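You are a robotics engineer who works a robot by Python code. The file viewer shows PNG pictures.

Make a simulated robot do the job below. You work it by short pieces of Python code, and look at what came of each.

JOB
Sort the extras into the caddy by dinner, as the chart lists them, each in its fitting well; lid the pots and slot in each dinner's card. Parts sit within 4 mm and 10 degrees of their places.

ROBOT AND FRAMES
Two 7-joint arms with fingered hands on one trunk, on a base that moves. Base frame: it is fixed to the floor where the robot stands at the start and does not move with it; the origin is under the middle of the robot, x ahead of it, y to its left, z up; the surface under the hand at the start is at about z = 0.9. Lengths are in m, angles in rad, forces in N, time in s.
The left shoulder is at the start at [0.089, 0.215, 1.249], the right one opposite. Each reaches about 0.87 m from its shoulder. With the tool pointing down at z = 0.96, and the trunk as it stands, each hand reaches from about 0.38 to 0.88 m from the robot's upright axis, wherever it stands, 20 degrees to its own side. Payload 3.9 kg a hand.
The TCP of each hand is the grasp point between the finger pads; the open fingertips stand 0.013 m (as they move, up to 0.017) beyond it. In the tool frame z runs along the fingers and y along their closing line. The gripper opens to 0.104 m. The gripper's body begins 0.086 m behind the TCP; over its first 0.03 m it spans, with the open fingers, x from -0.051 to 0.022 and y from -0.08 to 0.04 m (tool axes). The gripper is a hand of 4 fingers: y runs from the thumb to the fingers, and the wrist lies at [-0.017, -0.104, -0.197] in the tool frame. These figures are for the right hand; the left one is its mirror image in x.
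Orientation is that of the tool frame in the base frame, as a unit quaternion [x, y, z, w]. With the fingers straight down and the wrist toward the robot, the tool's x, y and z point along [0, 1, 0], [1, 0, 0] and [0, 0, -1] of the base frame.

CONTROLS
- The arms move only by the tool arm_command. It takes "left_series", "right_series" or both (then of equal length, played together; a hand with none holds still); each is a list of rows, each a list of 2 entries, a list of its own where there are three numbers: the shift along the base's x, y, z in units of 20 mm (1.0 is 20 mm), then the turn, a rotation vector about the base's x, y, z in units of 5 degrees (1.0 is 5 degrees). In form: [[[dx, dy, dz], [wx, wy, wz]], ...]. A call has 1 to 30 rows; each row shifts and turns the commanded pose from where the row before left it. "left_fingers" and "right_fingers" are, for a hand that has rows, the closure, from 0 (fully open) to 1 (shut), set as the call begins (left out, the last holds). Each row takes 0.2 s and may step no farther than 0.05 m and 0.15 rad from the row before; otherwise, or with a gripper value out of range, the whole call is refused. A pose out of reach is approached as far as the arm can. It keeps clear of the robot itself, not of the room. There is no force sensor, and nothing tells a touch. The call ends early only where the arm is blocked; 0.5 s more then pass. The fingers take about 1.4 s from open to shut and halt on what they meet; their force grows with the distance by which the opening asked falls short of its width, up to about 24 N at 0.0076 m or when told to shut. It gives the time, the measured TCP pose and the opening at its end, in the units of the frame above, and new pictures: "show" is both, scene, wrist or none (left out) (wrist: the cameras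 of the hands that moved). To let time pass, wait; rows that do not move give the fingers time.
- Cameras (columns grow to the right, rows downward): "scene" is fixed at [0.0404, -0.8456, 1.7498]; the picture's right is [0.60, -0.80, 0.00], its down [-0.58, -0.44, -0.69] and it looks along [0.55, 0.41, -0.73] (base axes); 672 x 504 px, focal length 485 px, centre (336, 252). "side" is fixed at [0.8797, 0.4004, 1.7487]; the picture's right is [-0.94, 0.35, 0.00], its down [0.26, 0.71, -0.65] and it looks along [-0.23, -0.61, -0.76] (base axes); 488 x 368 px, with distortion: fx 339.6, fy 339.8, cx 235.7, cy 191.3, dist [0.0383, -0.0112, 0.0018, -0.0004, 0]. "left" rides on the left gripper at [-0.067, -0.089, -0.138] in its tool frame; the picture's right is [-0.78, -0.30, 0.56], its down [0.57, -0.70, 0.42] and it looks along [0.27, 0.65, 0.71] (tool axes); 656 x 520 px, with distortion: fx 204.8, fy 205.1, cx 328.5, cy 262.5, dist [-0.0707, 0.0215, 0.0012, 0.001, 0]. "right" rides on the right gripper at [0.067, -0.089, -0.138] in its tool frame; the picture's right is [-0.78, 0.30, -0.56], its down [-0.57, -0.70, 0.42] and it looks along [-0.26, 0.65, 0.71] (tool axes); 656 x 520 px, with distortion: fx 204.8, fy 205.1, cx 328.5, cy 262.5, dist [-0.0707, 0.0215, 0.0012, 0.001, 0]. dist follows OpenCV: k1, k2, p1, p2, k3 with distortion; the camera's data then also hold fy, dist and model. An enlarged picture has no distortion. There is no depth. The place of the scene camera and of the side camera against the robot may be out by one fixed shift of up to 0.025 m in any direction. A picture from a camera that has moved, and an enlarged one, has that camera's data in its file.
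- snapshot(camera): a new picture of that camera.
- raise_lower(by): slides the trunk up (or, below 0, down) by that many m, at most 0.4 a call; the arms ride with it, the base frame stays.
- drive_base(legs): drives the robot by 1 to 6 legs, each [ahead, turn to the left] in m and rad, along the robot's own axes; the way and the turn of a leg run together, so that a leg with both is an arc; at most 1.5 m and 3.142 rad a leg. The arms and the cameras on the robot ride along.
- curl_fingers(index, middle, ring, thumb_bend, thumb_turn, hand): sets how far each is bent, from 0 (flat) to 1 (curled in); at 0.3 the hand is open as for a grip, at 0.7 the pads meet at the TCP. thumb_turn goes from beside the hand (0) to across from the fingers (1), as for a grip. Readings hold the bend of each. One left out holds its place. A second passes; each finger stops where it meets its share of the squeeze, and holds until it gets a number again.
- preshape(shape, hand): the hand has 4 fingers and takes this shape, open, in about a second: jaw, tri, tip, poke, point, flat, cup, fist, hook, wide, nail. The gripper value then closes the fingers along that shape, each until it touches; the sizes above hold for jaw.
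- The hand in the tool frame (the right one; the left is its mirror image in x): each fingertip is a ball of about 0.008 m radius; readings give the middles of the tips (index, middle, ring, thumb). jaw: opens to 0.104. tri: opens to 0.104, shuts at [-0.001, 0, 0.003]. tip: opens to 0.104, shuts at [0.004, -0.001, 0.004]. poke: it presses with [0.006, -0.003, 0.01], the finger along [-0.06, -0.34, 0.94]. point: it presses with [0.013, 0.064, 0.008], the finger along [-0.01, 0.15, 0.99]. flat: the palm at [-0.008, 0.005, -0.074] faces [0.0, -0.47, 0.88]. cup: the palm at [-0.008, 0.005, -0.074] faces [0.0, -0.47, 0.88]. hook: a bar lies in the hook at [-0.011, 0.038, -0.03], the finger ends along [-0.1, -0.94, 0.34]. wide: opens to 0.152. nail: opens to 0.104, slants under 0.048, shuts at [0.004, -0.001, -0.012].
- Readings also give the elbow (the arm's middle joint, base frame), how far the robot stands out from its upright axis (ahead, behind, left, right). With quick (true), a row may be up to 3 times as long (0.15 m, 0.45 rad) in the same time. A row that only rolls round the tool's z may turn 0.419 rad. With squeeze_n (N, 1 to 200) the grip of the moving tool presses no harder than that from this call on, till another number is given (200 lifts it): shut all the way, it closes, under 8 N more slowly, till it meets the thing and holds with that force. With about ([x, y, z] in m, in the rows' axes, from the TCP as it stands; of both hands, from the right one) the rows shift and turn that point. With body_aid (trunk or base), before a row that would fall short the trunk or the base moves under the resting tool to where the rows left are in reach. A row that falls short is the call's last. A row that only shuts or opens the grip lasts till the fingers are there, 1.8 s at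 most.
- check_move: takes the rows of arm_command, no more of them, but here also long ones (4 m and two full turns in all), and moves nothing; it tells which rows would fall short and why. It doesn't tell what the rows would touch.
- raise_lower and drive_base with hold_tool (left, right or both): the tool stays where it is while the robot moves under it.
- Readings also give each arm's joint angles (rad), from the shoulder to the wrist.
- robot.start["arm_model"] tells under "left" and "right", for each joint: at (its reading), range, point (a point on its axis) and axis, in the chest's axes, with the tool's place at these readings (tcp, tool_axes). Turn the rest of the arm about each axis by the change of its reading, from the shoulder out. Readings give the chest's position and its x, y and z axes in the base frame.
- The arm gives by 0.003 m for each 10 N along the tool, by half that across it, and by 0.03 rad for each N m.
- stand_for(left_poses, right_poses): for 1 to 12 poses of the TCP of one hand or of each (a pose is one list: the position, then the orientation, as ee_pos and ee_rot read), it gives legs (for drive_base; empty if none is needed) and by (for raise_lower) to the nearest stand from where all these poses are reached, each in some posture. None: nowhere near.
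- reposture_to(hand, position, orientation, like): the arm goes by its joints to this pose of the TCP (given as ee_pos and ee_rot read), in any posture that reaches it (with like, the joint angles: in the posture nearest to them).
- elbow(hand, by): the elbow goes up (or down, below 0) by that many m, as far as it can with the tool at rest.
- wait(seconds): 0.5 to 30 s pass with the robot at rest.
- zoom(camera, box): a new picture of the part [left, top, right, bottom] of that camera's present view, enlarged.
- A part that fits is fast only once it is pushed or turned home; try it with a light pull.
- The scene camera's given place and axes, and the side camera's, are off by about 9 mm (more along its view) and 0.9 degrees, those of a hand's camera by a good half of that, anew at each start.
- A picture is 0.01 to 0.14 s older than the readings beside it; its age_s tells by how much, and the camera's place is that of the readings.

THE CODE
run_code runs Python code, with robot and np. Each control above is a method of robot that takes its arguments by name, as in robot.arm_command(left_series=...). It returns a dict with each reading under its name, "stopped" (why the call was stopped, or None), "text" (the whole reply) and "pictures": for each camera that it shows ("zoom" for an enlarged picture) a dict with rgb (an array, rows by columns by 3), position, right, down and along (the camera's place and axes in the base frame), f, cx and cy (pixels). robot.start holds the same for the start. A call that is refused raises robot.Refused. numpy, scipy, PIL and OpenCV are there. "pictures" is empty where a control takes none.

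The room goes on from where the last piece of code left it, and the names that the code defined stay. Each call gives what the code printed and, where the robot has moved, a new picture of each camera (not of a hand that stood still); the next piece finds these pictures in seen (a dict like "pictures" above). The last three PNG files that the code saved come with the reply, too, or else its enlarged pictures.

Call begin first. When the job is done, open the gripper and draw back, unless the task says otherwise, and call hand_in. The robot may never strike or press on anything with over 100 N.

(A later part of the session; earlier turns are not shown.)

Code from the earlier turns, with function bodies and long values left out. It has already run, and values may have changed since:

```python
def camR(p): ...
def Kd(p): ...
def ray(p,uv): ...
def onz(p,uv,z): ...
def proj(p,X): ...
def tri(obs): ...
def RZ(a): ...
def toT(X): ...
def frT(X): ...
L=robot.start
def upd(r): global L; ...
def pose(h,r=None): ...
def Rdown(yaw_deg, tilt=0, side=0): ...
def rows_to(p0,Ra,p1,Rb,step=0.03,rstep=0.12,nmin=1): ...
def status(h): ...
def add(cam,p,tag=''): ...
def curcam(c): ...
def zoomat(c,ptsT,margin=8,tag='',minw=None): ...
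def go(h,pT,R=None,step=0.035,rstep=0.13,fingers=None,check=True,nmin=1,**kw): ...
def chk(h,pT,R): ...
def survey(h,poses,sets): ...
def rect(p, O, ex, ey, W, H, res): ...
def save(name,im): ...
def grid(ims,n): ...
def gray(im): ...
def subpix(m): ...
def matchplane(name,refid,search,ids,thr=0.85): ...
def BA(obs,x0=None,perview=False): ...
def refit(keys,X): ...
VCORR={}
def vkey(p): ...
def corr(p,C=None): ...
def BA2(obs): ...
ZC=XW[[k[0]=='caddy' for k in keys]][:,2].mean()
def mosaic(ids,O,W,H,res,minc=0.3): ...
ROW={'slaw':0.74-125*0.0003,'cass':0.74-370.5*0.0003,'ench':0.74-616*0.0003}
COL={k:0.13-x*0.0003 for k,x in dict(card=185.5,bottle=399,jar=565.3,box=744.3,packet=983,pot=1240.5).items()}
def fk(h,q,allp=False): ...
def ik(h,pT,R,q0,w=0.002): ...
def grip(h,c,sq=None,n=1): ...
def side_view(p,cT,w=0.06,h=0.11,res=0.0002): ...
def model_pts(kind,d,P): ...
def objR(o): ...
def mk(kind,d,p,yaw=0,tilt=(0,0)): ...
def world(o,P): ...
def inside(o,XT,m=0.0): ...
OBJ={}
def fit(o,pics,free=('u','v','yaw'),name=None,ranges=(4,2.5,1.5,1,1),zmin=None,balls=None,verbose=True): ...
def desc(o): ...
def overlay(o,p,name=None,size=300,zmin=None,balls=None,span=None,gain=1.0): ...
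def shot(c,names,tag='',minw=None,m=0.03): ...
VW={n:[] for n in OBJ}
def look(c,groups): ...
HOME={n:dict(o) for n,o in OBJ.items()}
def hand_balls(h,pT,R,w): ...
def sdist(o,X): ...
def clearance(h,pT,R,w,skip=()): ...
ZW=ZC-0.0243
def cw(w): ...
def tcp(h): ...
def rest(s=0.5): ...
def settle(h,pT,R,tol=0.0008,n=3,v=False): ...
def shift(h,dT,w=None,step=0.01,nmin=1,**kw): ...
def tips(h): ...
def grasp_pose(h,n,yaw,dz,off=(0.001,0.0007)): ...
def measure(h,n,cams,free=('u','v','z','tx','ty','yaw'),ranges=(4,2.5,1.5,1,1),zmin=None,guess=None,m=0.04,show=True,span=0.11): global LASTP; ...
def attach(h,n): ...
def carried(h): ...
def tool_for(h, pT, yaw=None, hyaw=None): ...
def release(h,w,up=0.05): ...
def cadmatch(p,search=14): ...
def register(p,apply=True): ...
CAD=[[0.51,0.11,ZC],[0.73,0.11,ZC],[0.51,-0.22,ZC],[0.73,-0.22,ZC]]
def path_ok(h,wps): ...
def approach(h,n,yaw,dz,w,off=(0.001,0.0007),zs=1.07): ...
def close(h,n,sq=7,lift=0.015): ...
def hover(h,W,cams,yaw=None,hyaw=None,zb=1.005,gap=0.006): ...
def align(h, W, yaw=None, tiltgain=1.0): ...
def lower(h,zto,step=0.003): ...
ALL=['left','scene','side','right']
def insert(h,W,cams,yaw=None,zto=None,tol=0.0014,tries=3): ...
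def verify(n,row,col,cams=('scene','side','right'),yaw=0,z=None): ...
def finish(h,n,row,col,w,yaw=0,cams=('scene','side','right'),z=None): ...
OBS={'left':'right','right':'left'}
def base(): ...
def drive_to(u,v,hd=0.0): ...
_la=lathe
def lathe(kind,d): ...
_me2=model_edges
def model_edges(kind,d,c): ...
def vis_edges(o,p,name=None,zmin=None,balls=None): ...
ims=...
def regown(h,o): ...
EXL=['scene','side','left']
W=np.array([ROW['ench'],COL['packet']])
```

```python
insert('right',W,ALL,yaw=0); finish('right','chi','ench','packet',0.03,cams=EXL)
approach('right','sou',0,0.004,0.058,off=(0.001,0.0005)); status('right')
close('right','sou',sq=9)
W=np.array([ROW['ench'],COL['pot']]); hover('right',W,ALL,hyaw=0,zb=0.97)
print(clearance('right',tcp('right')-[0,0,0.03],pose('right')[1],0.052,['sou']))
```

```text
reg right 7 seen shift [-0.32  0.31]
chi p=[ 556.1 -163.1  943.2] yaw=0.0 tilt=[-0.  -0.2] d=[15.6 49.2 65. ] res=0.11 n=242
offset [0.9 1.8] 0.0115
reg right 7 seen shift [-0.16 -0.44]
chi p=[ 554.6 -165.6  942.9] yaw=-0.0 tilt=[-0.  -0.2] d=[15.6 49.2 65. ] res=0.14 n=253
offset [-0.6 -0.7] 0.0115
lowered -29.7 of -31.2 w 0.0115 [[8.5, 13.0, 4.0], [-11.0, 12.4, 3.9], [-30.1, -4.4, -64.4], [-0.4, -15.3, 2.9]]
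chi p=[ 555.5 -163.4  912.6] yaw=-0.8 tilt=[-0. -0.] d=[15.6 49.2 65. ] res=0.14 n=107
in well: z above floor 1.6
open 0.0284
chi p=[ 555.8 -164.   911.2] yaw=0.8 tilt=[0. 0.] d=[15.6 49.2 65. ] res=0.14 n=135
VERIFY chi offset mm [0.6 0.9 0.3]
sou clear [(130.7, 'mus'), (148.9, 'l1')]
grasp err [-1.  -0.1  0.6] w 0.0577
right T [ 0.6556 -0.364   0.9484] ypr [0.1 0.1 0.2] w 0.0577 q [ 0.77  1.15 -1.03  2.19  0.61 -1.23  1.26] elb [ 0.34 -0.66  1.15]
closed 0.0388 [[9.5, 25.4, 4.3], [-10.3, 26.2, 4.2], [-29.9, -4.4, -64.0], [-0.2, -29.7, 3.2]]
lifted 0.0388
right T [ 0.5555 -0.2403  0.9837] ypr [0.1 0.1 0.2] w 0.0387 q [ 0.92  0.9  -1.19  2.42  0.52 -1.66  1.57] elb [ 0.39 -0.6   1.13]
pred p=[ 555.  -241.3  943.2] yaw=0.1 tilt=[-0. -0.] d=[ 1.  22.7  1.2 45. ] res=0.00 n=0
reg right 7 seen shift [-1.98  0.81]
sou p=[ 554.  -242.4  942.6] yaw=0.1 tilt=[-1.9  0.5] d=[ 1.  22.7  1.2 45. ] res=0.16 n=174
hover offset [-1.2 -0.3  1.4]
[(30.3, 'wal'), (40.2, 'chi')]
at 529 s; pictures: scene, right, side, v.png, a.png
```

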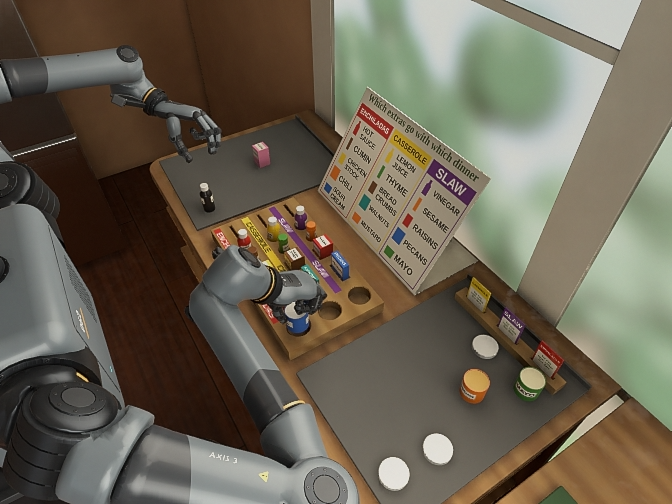

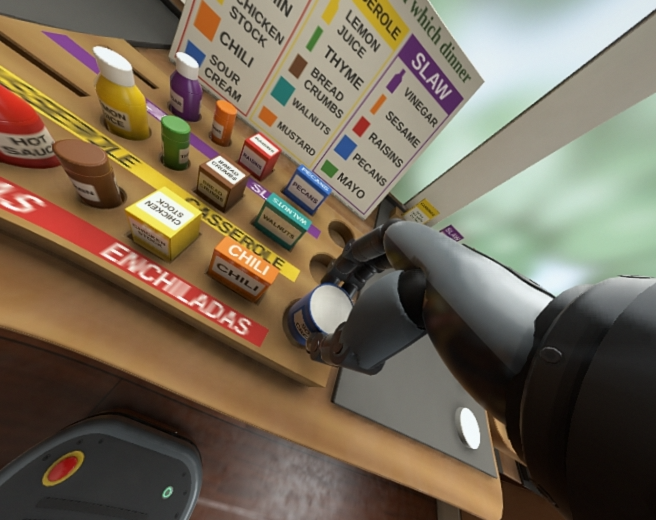

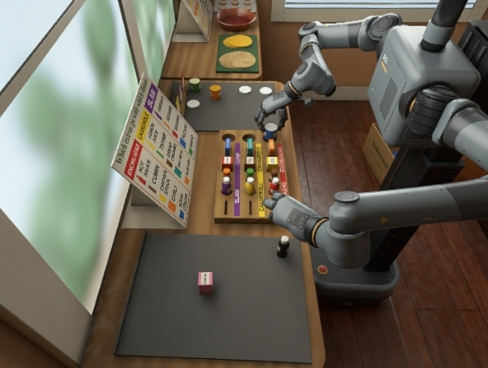

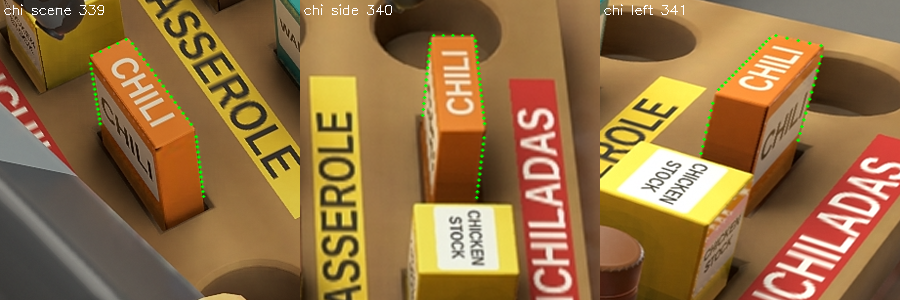

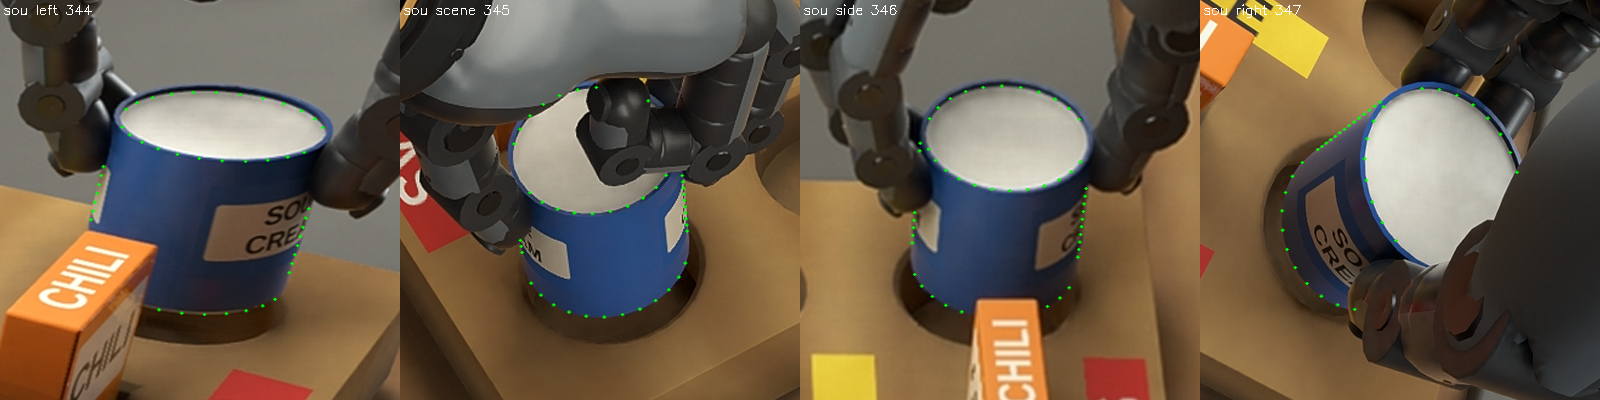

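```python
insert('right',W,ALL); finish('right','sou','ench','pot',0.053,cams=EXL)
approach('right','mus',0,0.004,0.058,off=(0.001,0.0)); status('right')
close('right','mus',sq=9)
W=np.array([ROW['cass'],COL['pot']]); hover('right',W,ALL,hyaw=0,zb=0.975)
print(clearance('right',tcp('right')-[0,0,0.03],pose('right')[1],0.052,['mus']))
```

```text
reg left 24 seen shift [ 1.56 -0.46]
reg right 8 seen shift [ 0.55 -0.33]
sou p=[ 554.7 -242.2  942.3] yaw=0.1 tilt=[-0.4  0.3] d=[ 1.  22.7  1.2 45. ] res=0.15 n=171
offset [-0.5 -0.1] 0.0387
lowered -31.2 of -30.7 w 0.0368 [[9.5, 25.4, 4.3], [-10.3, 26.2, 4.2], [-30.3, -3.5, -63.9], [-1.5, -29.0, 2.9]]
sou p=[ 554.7 -241.9  911.6] yaw=0.3 tilt=[-0. -0.] d=[ 1.  22.7  1.2 45. ] res=0.27 n=78
in well: z above floor 0.6
open 0.054
sou p=[ 555.1 -242.   911.3] yaw=0.0 tilt=[0. 0.] d=[ 1.  22.7  1.2 45. ] res=0.15 n=98
VERIFY sou offset mm [-0.1  0.1  0.4]
mus clear [(26.4, 'may'), (42.7, 'l1')]
grasp err [-0.9  2.3 -1.6] w 0.0578
grasp err [ 0.3 -0.   0.2]
right T [ 0.7648 -0.5277  0.9488] ypr [-0.2 -0.4 -0. ] w 0.0578 q [ 0.74  1.17 -0.84  1.7   0.9  -0.96  0.74] elb [ 0.33 -0.66  1.15]
closed 0.0376 [[8.9, 26.0, 4.2], [-10.7, 26.9, 3.9], [-30.3, -5.4, -63.9], [0.2, -30.7, 2.9]]
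lifted 0.0376
right T [ 0.6275 -0.2415  0.9808] ypr [-0.2 -0.3 -0.1] w 0.0376 q [ 0.92  0.8  -1.1   2.18  0.54 -1.57  1.41] elb [ 0.4  -0.58  1.12]
pred p=[ 627.7 -242.6  940.3] yaw=-0.0 tilt=[-0.1  0.1] d=[ 1.  22.7  1.2 45. ] res=0.00 n=0
reg right 12 seen shift [0.37 0.25]
mus p=[ 626.8 -241.7  941.4] yaw=-0.0 tilt=[-0.5 -0.4] d=[ 1.  22.7  1.2 45. ] res=0.19 n=150
hover offset [-2.1  0.4  0.2]
[(0.3, 'sou'), (32.9, 'pec')]
at 557 s; pictures: scene, right, side, v.png, a.png
```

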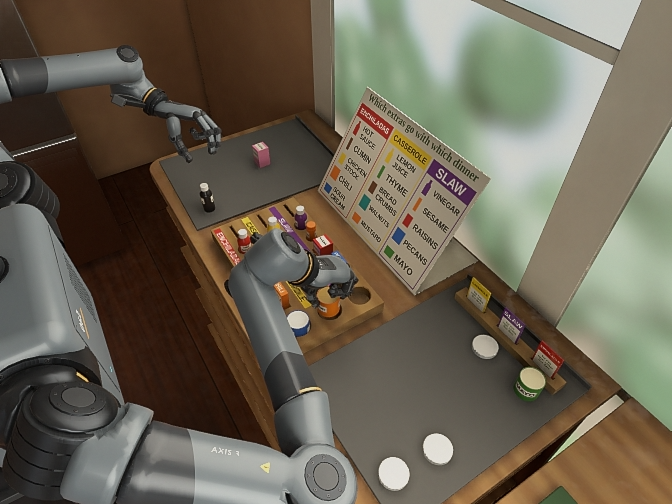

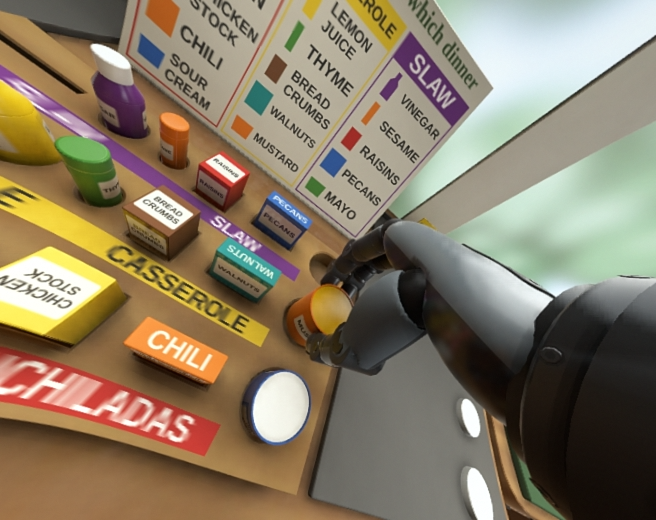

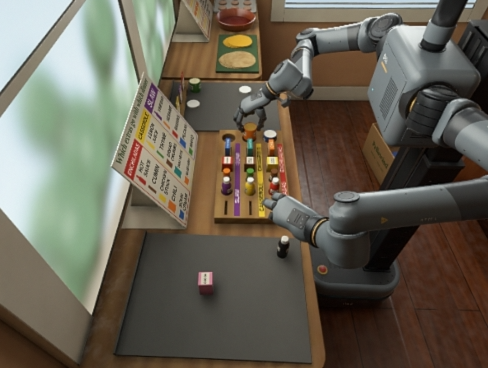

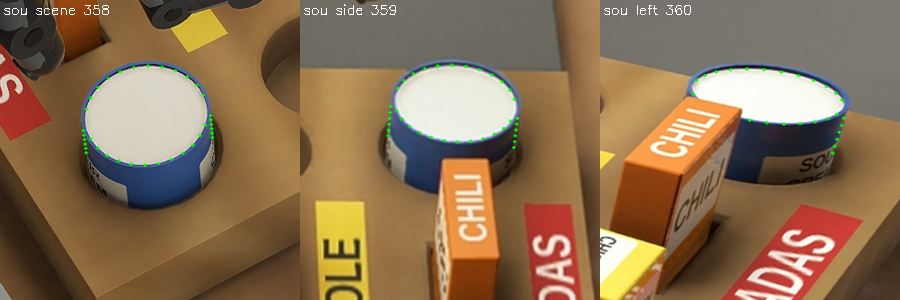

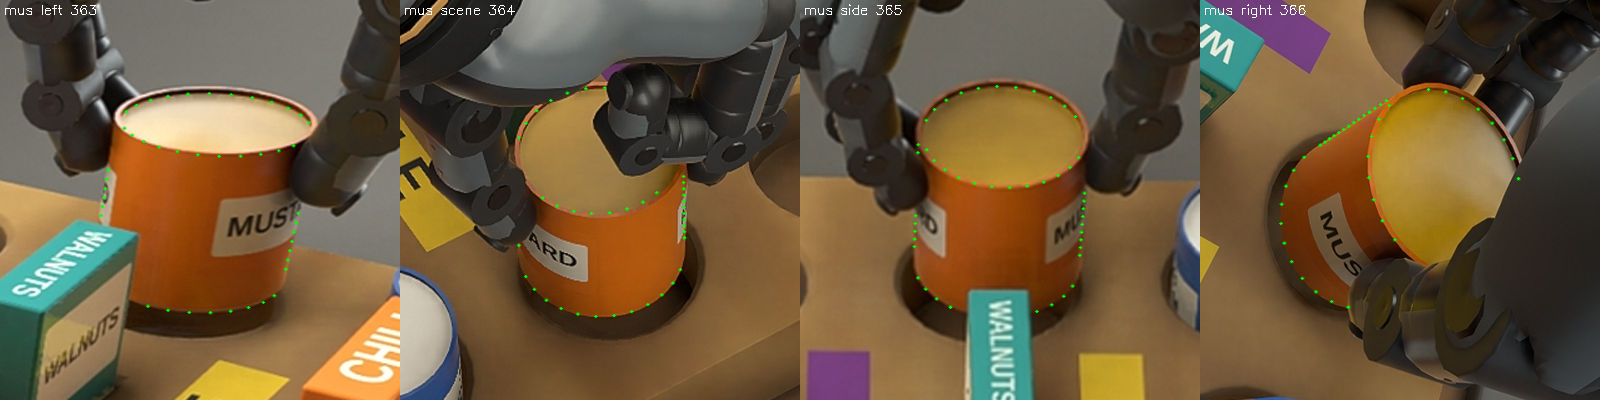

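```python
for y in(0,15,25,35):
    p,R=tool_for('right',[*W,ZW],hyaw=y); print(y,clearance('right',p,R,0.052,['mus']))
p,R=tool_for('right',[*W,ZC+0.007],hyaw=25); go('right',p,R,rstep=0.06); rest(); carried('right')
regown('right',OBJ['mus']); OBJ['mus']=measure('right','mus',ALL); attach('right','mus')
insert('right',W,ALL); finish('right','mus','cass','pot',0.051,cams=EXL)
for y in(-60,-45,-30,0,30,45,60,75,90):
    OBJ['ce']=mk('box',[0.003,0.05,0.074],[0.9065,-0.565,0.911]); gp,gR=grasp_pose('right','may',y,0.004); print(y,clearance('right',gp,gR,0.056,['may']),chk('right',gp,gR)['text'][:60].split('\n')[0])
```

```text
0 [(2.1, 'sou'), (32.6, 'pec')]
15 [(4.7, 'sou'), (24.3, 'pec')]
25 [(9.1, 'sou'), (23.0, 'pec')]
35 [(15.0, 'sou'), (19.3, 'wal')]
reg right 9 seen shift [ 0.54 -1.46]
mus p=[ 629.3 -243.   941.2] yaw=25.1 tilt=[0.1 0.5] d=[ 1.  22.7  1.2 45. ] res=0.21 n=158
lowered -29.6 of -29.6 w 0.0368 [[8.9, 26.0, 4.2], [-10.1, 26.2, 3.9], [-30.3, -5.4, -63.9], [0.1, -29.9, 2.9]]
mus p=[ 629.2 -242.5  910.8] yaw=25.1 tilt=[0.1 0.1] d=[ 1.  22.7  1.2 45. ] res=0.31 n=76
in well: z above floor -0.1
open 0.0509
mus p=[ 629.7 -241.6  911.5] yaw=0.0 tilt=[0. 0.] d=[ 1.  22.7  1.2 45. ] res=0.23 n=88
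VERIFY mus offset mm [0.9 0.6 0.6]
-60 [(17.2, 'ce'), (51.7, 'l1')] every row is in reach
-45 [(4.7, 'ce'), (58.3, 'l1')] every row is in reach
-30 [(-8.9, 'ce'), (66.5, 'l1')] every row is in reach
0 [(-9.3, 'ce'), (57.4, 'cs')] every row is in reach
30 [(-7.1, 'ce'), (36.4, 'cs')] every row is in reach
45 [(-1.0, 'ce'), (33.9, 'cs')] right hand would fall short: row 5 (row 5: the arm is stretc
60 [(3.3, 'ce'), (36.5, 'cs')] right hand would fall short: row 5 (row 5: the arm is stretc
75 [(5.5, 'ce'), (35.7, 'cs')] right hand would fall short: row 5 (row 5: the arm is stretc
90 [(10.3, 'ce'), (41.7, 'cs')] right hand would fall short: row 4, 5 (row 4: the arm is str
at 569 s; pictures: scene, right, side, a.png, v.png
```

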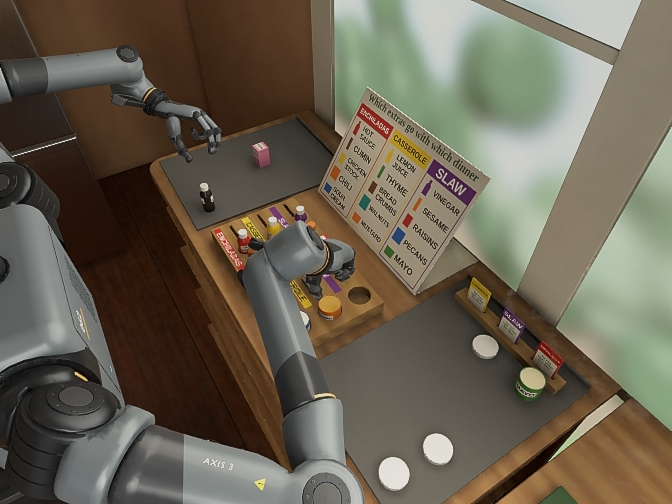

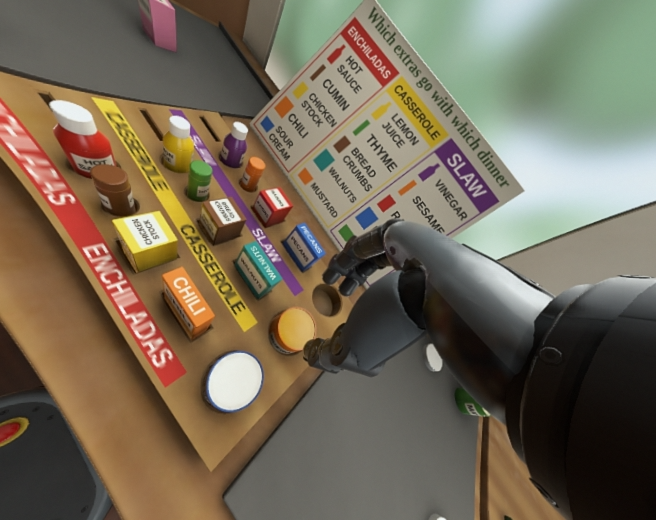

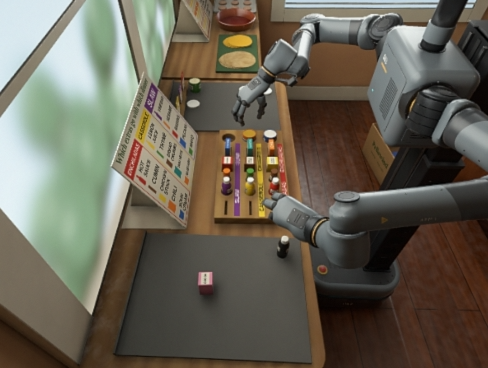

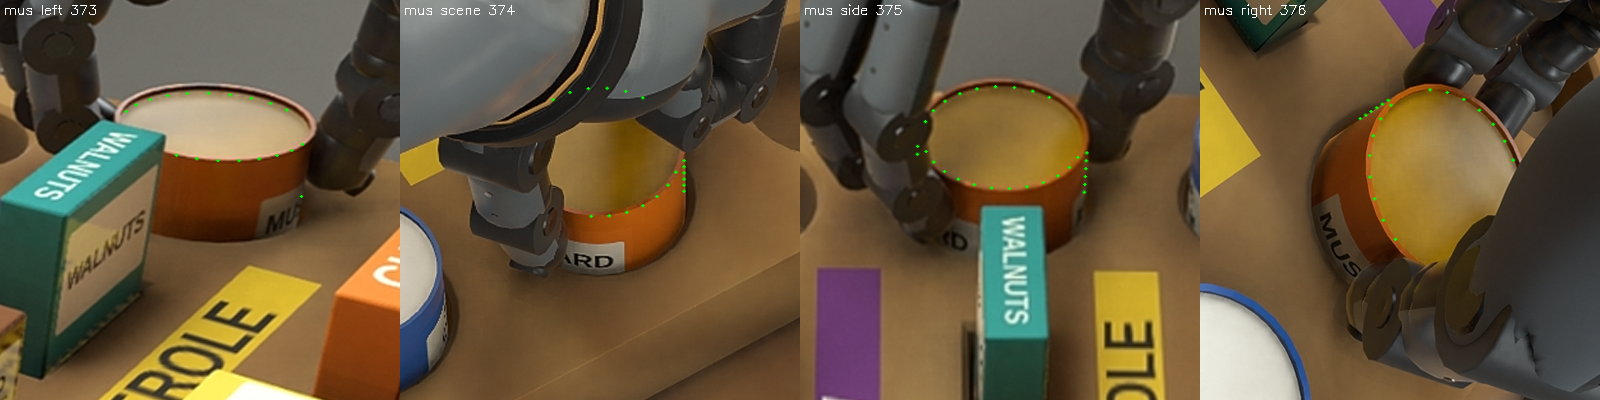

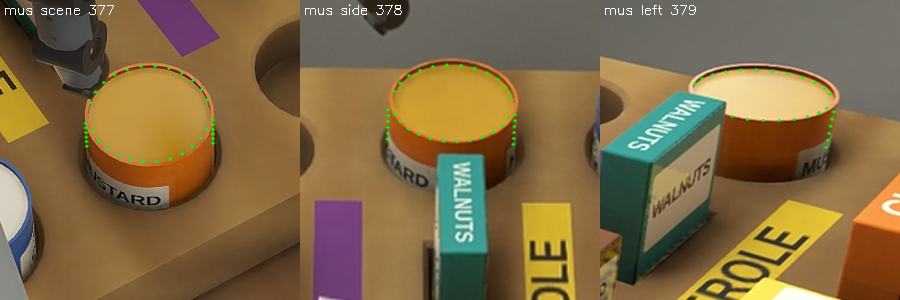

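```python
ims=[]
for n,v in(('cc',-0.384),('cs',-0.4755),('ce',-0.567)):
    OBJ[n]=mk('box',[0.003,0.05,0.07],[0.904,v,0.912],np.deg2rad(1.0))
    OBJ[n]=fit(OBJ[n],VW[n][:2],['u','v','z','yaw','d0','d1'],n,ranges=(4,2.5,1.5,1,0.7),zmin=0.926)
    ims+=[overlay(OBJ[n],p,n,size=330,span=0.1,zmin=0.926,gain=1.4) for p in VW[n][:3]]
save('b.png',grid(ims,5))
go('right',[0.72,-0.4,1.06],Rdown(-10))
approach('right','may',-60,0.004,0.058,off=(0.001,0.0),zs=1.05); status('right')
p=shot('right',['may']); bl=hand_balls('right',tcp('right'),pose('right')[1],L['right_width']); o=fit(OBJ['may'],[p],('u','v'),'may',balls=bl)
save('a.png',grid([overlay(OBJ['may'],q,'may',size=400,span=0.13,balls=bl) for q in(p,shot('scene',['may'],m=0.05),shot('side',['may'],m=0.05))],3))
```

```text
cc p=[ 901.9 -387.1  917. ] yaw=0.5 tilt=[0. 0.] d=[ 3.2 49.6 70. ] res=0.15 n=122
cs p=[ 912.4 -472.6  906.8] yaw=0.8 tilt=[0. 0.] d=[-5. 50. 70.] res=0.07 n=86
ce p=[ 906.2 -567.3  919.4] yaw=0.9 tilt=[0. 0.] d=[-9.8 51.1 70. ] res=0.06 n=117
may clear [(18.6, 'ce'), (51.5, 'l1')]
grasp err [ 0.  -0.1 -0.8] w 0.0582
right T [ 0.8551 -0.5784  0.9498] ypr [-60.   -0.    0.1] w 0.0582 q [ 1.12  0.71 -1.04  0.92  0.68 -1.38  1.51] elb [ 0.44 -0.54  1.16]
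may p=[ 856.  -579.6  908. ] yaw=0.0 tilt=[0. 0.] d=[ 1.  22.7  1.2 45. ] res=0.20 n=58
at 577 s; pictures: scene, right, side, b.png, a.png
```

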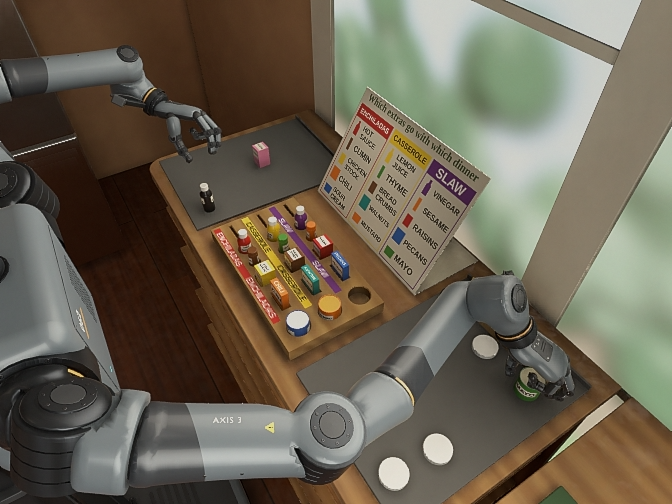

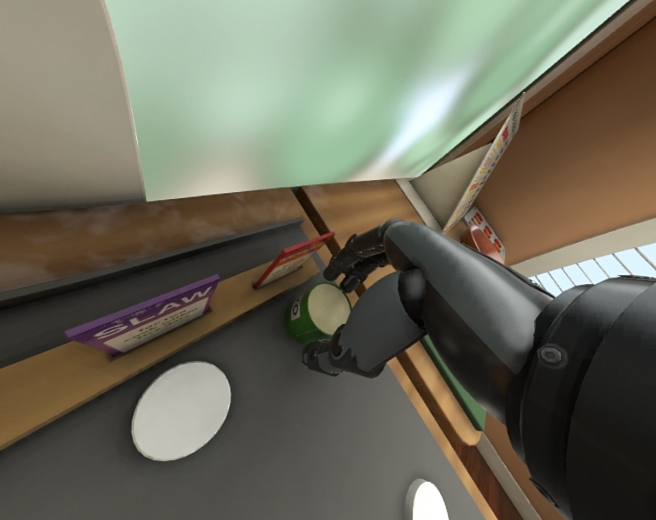

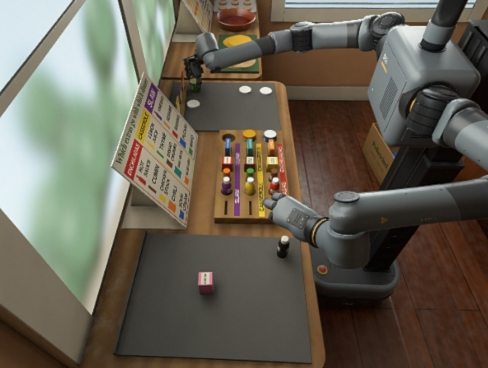

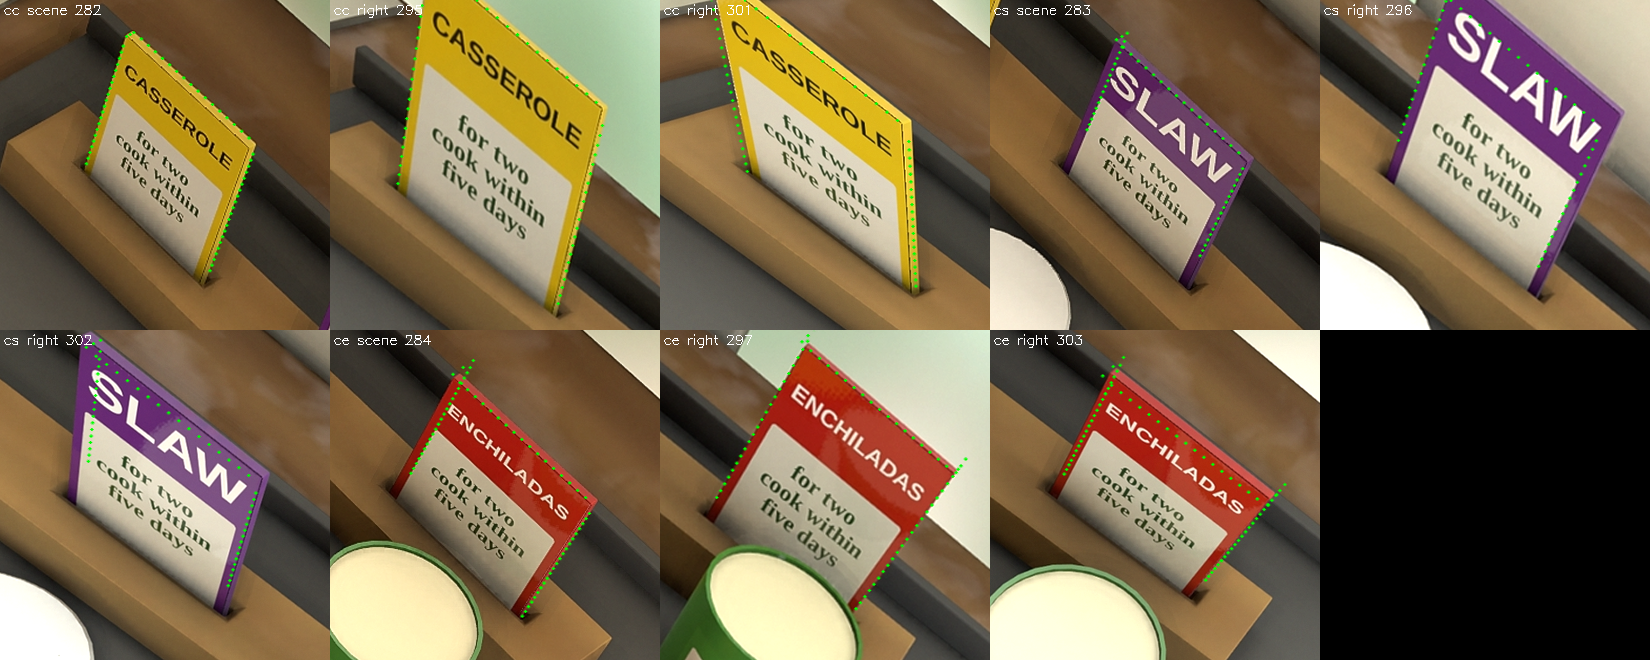

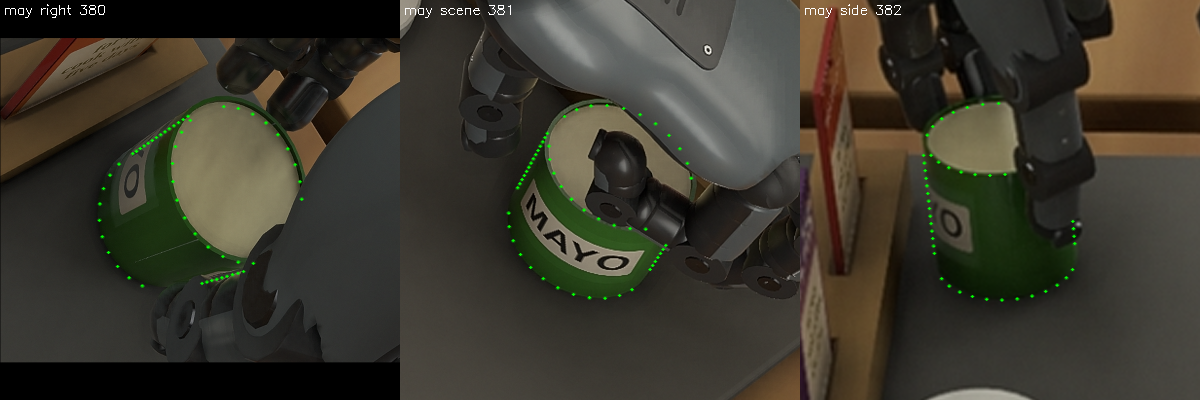

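```python
for n,v in(('cc',-0.3871),('cs',-0.4785),('ce',-0.57)):
    OBJ[n]=mk('box',[0.0032,0.0496,0.07],[0.902+(-0.3871-v)*0.012,v,0.917],np.deg2rad(0.7))
    OBJ[n]=fit(OBJ[n],VW[n][:2],['u','v','z'],n,ranges=(2,1.5,1,0.7),zmin=0.926)
close('right','may',sq=9)
W=np.array([ROW['slaw'],COL['pot']]); hover('right',W,['left','side','right'],hyaw=20,zb=0.995)
print(clearance('right',tcp('right')-[0,0,0.03],pose('right')[1],0.052,['may']))
```

```text
cc p=[ 901.9 -387.1  917.1] yaw=0.7 tilt=[0. 0.] d=[ 3.2 49.6 70. ] res=0.12 n=123
cs p=[ 902.7 -477.2  917.1] yaw=0.7 tilt=[0. 0.] d=[ 3.2 49.6 70. ] res=0.11 n=119
ce p=[ 902.  -570.6  919.4] yaw=0.7 tilt=[0. 0.] d=[ 3.2 49.6 70. ] res=0.11 n=70
closed 0.0367 [[8.9, 27.2, 3.6], [-10.1, 24.1, 4.4], [-30.5, -6.1, -62.2], [-1.3, -29.6, 2.6]]
lifted 0.0379
right T [ 0.6998 -0.2435  0.9835] ypr [20.  -0.1  0.2] w 0.0377 q [ 0.99  0.84 -1.06  1.95  0.76 -1.21  0.94] elb [ 0.41 -0.58  1.14]
pred p=[ 700.3 -244.3  941.5] yaw=80.0 tilt=[ 0.1 -0. ] d=[ 1.  22.7  1.2 45. ] res=0.00 n=0
reg right 7 seen shift [-0.75 -0.84]
may p=[ 698.1 -243.1  940.7] yaw=80.0 tilt=[-1.5 -0.3] d=[ 1.  22.7  1.2 45. ] res=0.19 n=141
hover offset [-4.4 -0.9 -0.5]
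[(4.8, 'mus'), (28.3, 'pec')]
at 587 s; pictures: scene, right, side, a.png
```

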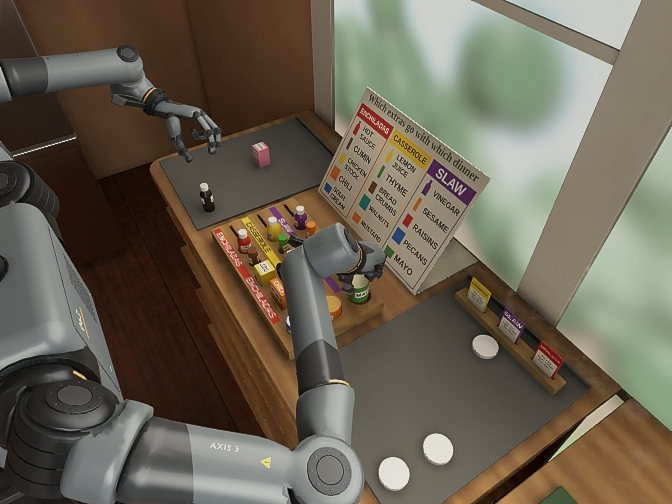

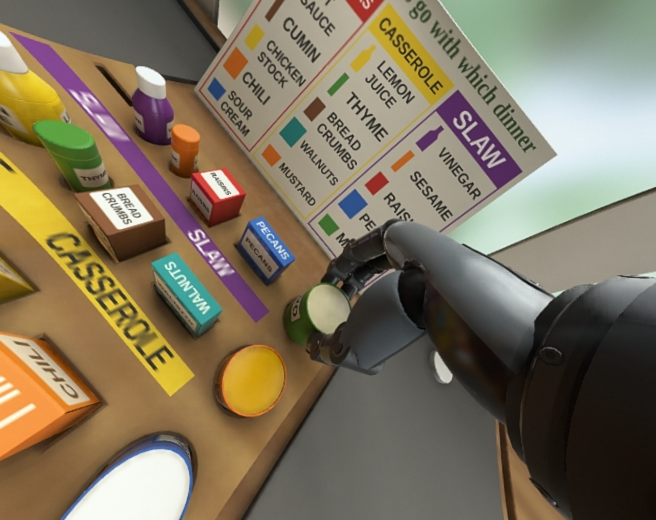

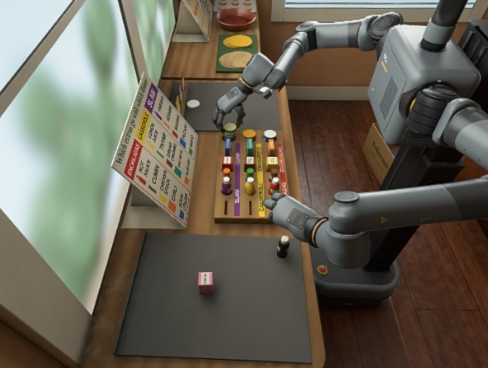

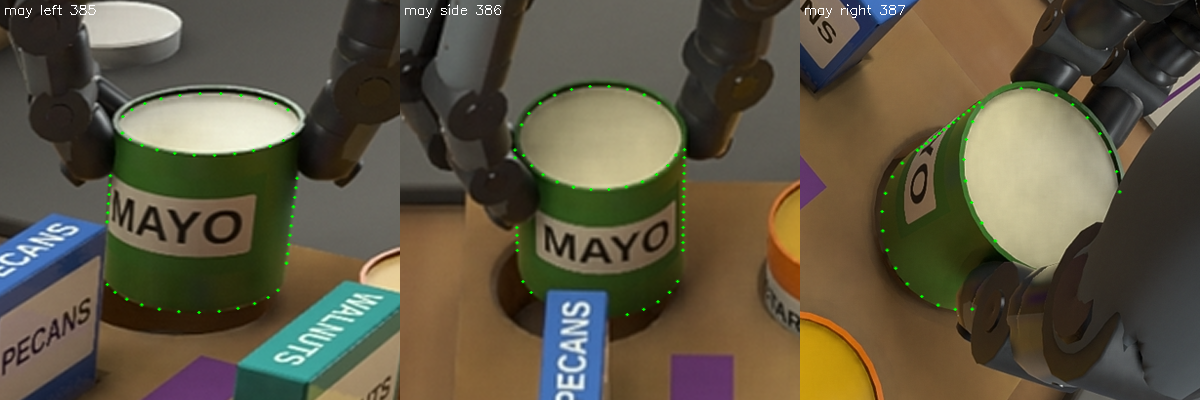

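```python
insert('right',W,ALL); finish('right','may','slaw','pot',0.052,cams=EXL)
approach('right','l2',0,0.0083-0.0135,0.064,off=(0.001,0.0),zs=1.03); status('right'); print(tips('right'))
bl=hand_balls('right',tcp('right'),pose('right')[1],L['right_width'])
P=[shot(c,['l2'],m=0.05) for c in('right','scene','side','left')]; o=fit(OBJ['l2'],P[:1],('u','v'),'l2',balls=bl)
save('a.png',grid([overlay(OBJ['l2'],q,'l2',size=450,span=0.12,balls=bl,gain=1.3) for q in P],4))
```

```text
reg right 7 seen shift [-0.48  0.44]
may p=[ 702.3 -241.7  940.7] yaw=80.0 tilt=[-0.   0.2] d=[ 1.  22.7  1.2 45. ] res=0.21 n=176
offset [-0.2  0.4] 0.0376
lowered -27.8 of -29.0 w 0.0378 [[8.9, 27.2, 3.6], [-10.1, 24.1, 4.4], [-30.2, -5.1, -64.8], [0.2, -29.1, 3.0]]
may p=[ 702.2 -242.6  911.3] yaw=80.0 tilt=[0. 0.] d=[ 1.  22.7  1.2 45. ] res=0.22 n=92
in well: z above floor 0.4
open 0.0518
may p=[ 702.1 -242.3  911.3] yaw=0.0 tilt=[0. 0.] d=[ 1.  22.7  1.2 45. ] res=0.14 n=96
VERIFY may offset mm [-0.4 -0.2  0.4]
l2 clear [(12.2, 'l3'), (151.5, 'l1')]
grasp err [-0.1  0.7  0.8] w 0.0621
right T [ 0.6411 -0.5771  0.9207] ypr [ 0.1  0.2 -0. ] w 0.0621 q [ 0.39  1.63 -0.8   2.09  0.86 -0.68  0.95] elb [ 0.22 -0.71  1.23]
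[[10.2, 39.6, 3.8], [-10.7, 39.9, 4.4], [-29.3, -6.5, -53.6], [0.0, -40.5, 3.4]]
l2 p=[ 641.9 -577.3  908. ] yaw=0.0 tilt=[0. 0.] d=[25.4  8.3] res=0.08 n=27
at 605 s; pictures: scene, right, side, v.png, a.png
```

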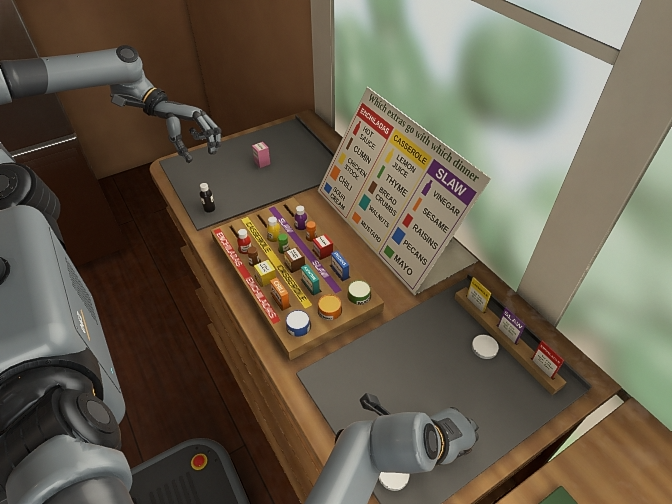

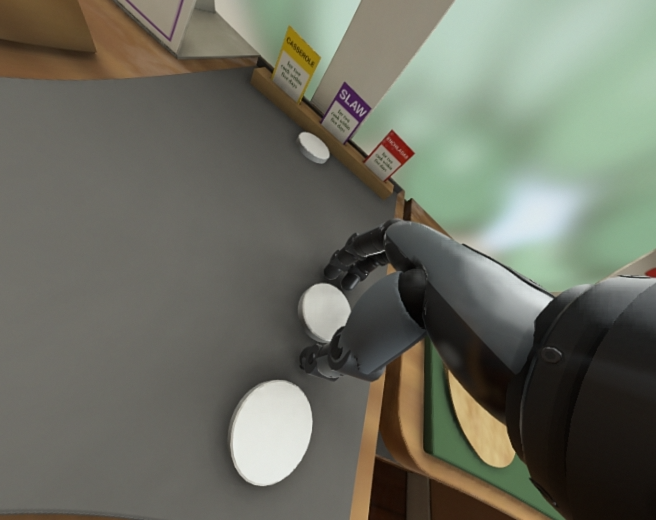

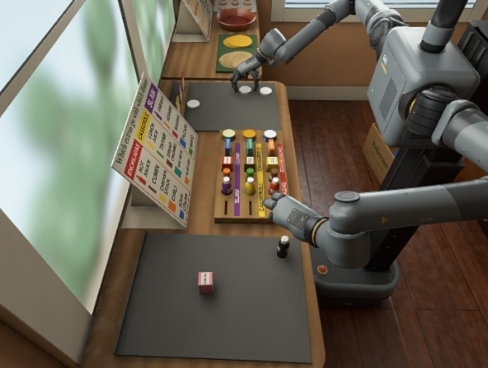

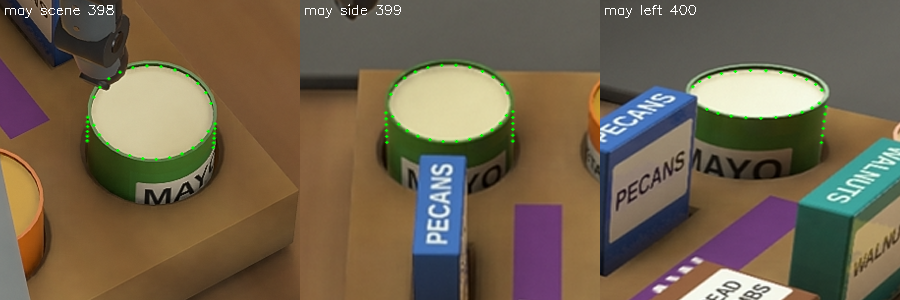

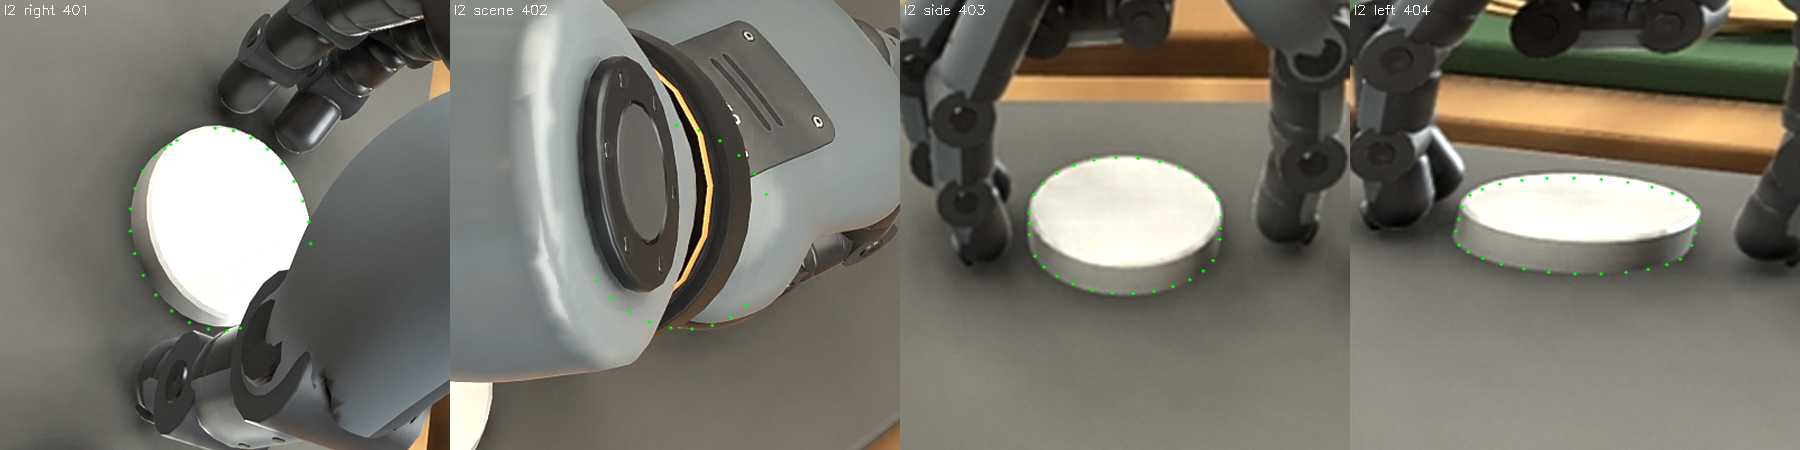

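```python
shift('right',[0,0,-0.0015]); rest(); status('right'); print(tips('right'))
close('right','l2',sq=7,lift=0.02); status('right'); print(tips('right'))
OBJ['l2']=measure('right','l2',['right','side','left'],free=('u','v','z','tx','ty'),span=0.1)
```

```text
right T [ 0.6414 -0.577   0.9206] ypr [ 0.1 -0.2 -0.1] w 0.0635 q [ 0.39  1.63 -0.8   2.09  0.84 -0.68  0.96] elb [ 0.22 -0.71  1.23]
[[10.2, 39.6, 3.8], [-10.7, 39.5, 3.3], [-29.3, -6.5, -53.6], [0.0, -40.5, 3.4]]
closed 0.0432 [[8.3, 27.2, 3.6], [-11.3, 27.6, 4.4], [-29.3, -7.1, -57.6], [0.5, -31.9, 3.7]]
lifted 0.0426
right T [ 0.6398 -0.5781  0.9384] ypr [-0.  0.  0.] w 0.0426 q [ 0.41  1.67 -0.78  2.11  0.92 -0.69  0.94] elb [ 0.22 -0.71  1.24]
[[8.3, 27.2, 3.6], [-11.3, 27.6, 4.4], [-30.1, -5.4, -63.5], [0.5, -31.9, 3.7]]
l2 p=[ 637.6 -577.8  925.9] yaw=-0.2 tilt=[-0.4 -0.3] d=[25.4  8.3] res=0.06 n=62
at 609 s; pictures: scene, right, side, a.png
```

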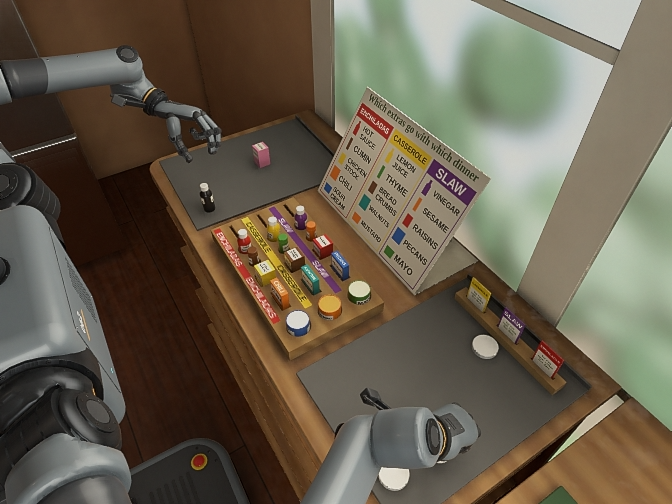

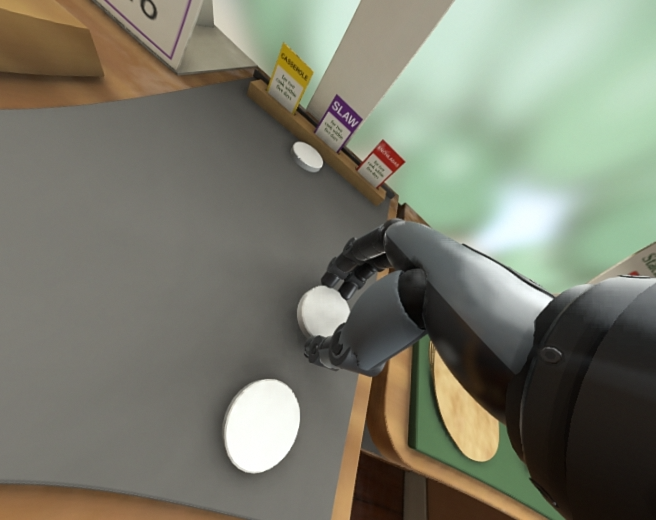

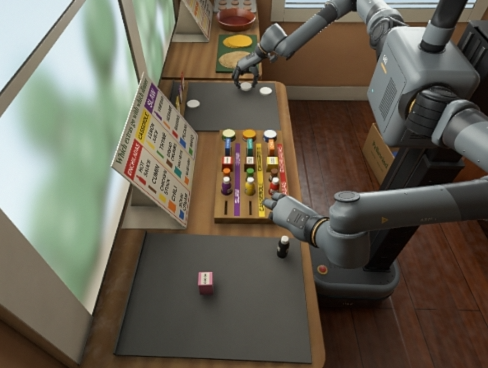

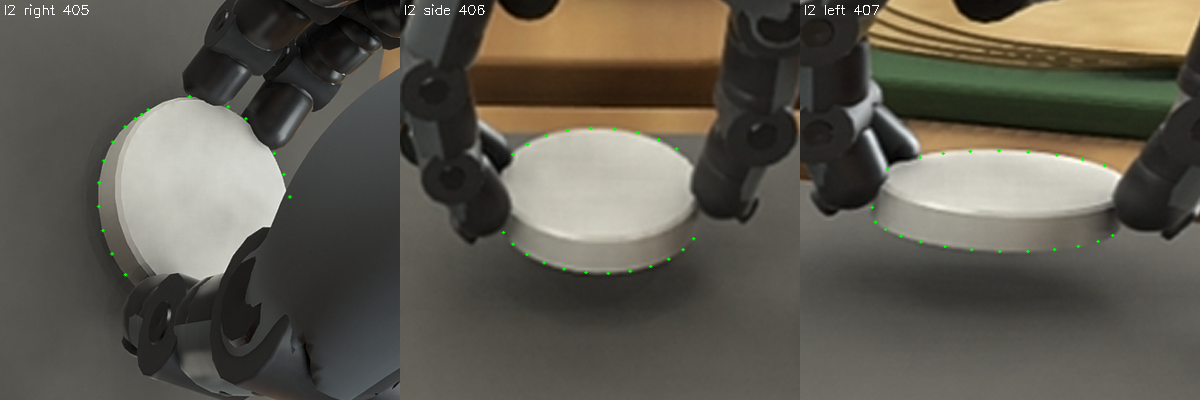

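```python
attach('right','l2')
ZR=ZW+0.0003+0.045
W=np.array([*OBJ['sou']['p'][:2],ZR]); hover('right',W,ALL,hyaw=0,zb=0.99,gap=0.005)
print(clearance('right',tcp('right')-[0,0,0.012],pose('right')[1],0.056,['l2','sou']))
```

```text
right T [ 0.5574 -0.2433  0.9746] ypr [-0.3  0.1  0.6] w 0.0427 q [ 0.87  0.88 -1.17  2.41  0.49 -1.65  1.54] elb [ 0.39 -0.6   1.12]
pred p=[ 555.2 -242.9  962.1] yaw=-0.4 tilt=[ 0.2 -0.2] d=[25.4  8.3] res=0.00 n=0
reg right 5 seen shift [0.14 0.27]
l2 p=[ 556.2 -244.9  960.9] yaw=-0.4 tilt=[ 0.9 -2. ] d=[25.4  8.3] res=0.14 n=80
hover offset [ 1.1 -2.8 -0.3]
[(2.6, 'mus'), (33.7, 'wal')]
at 616 s; pictures: scene, right, side, a.png
```

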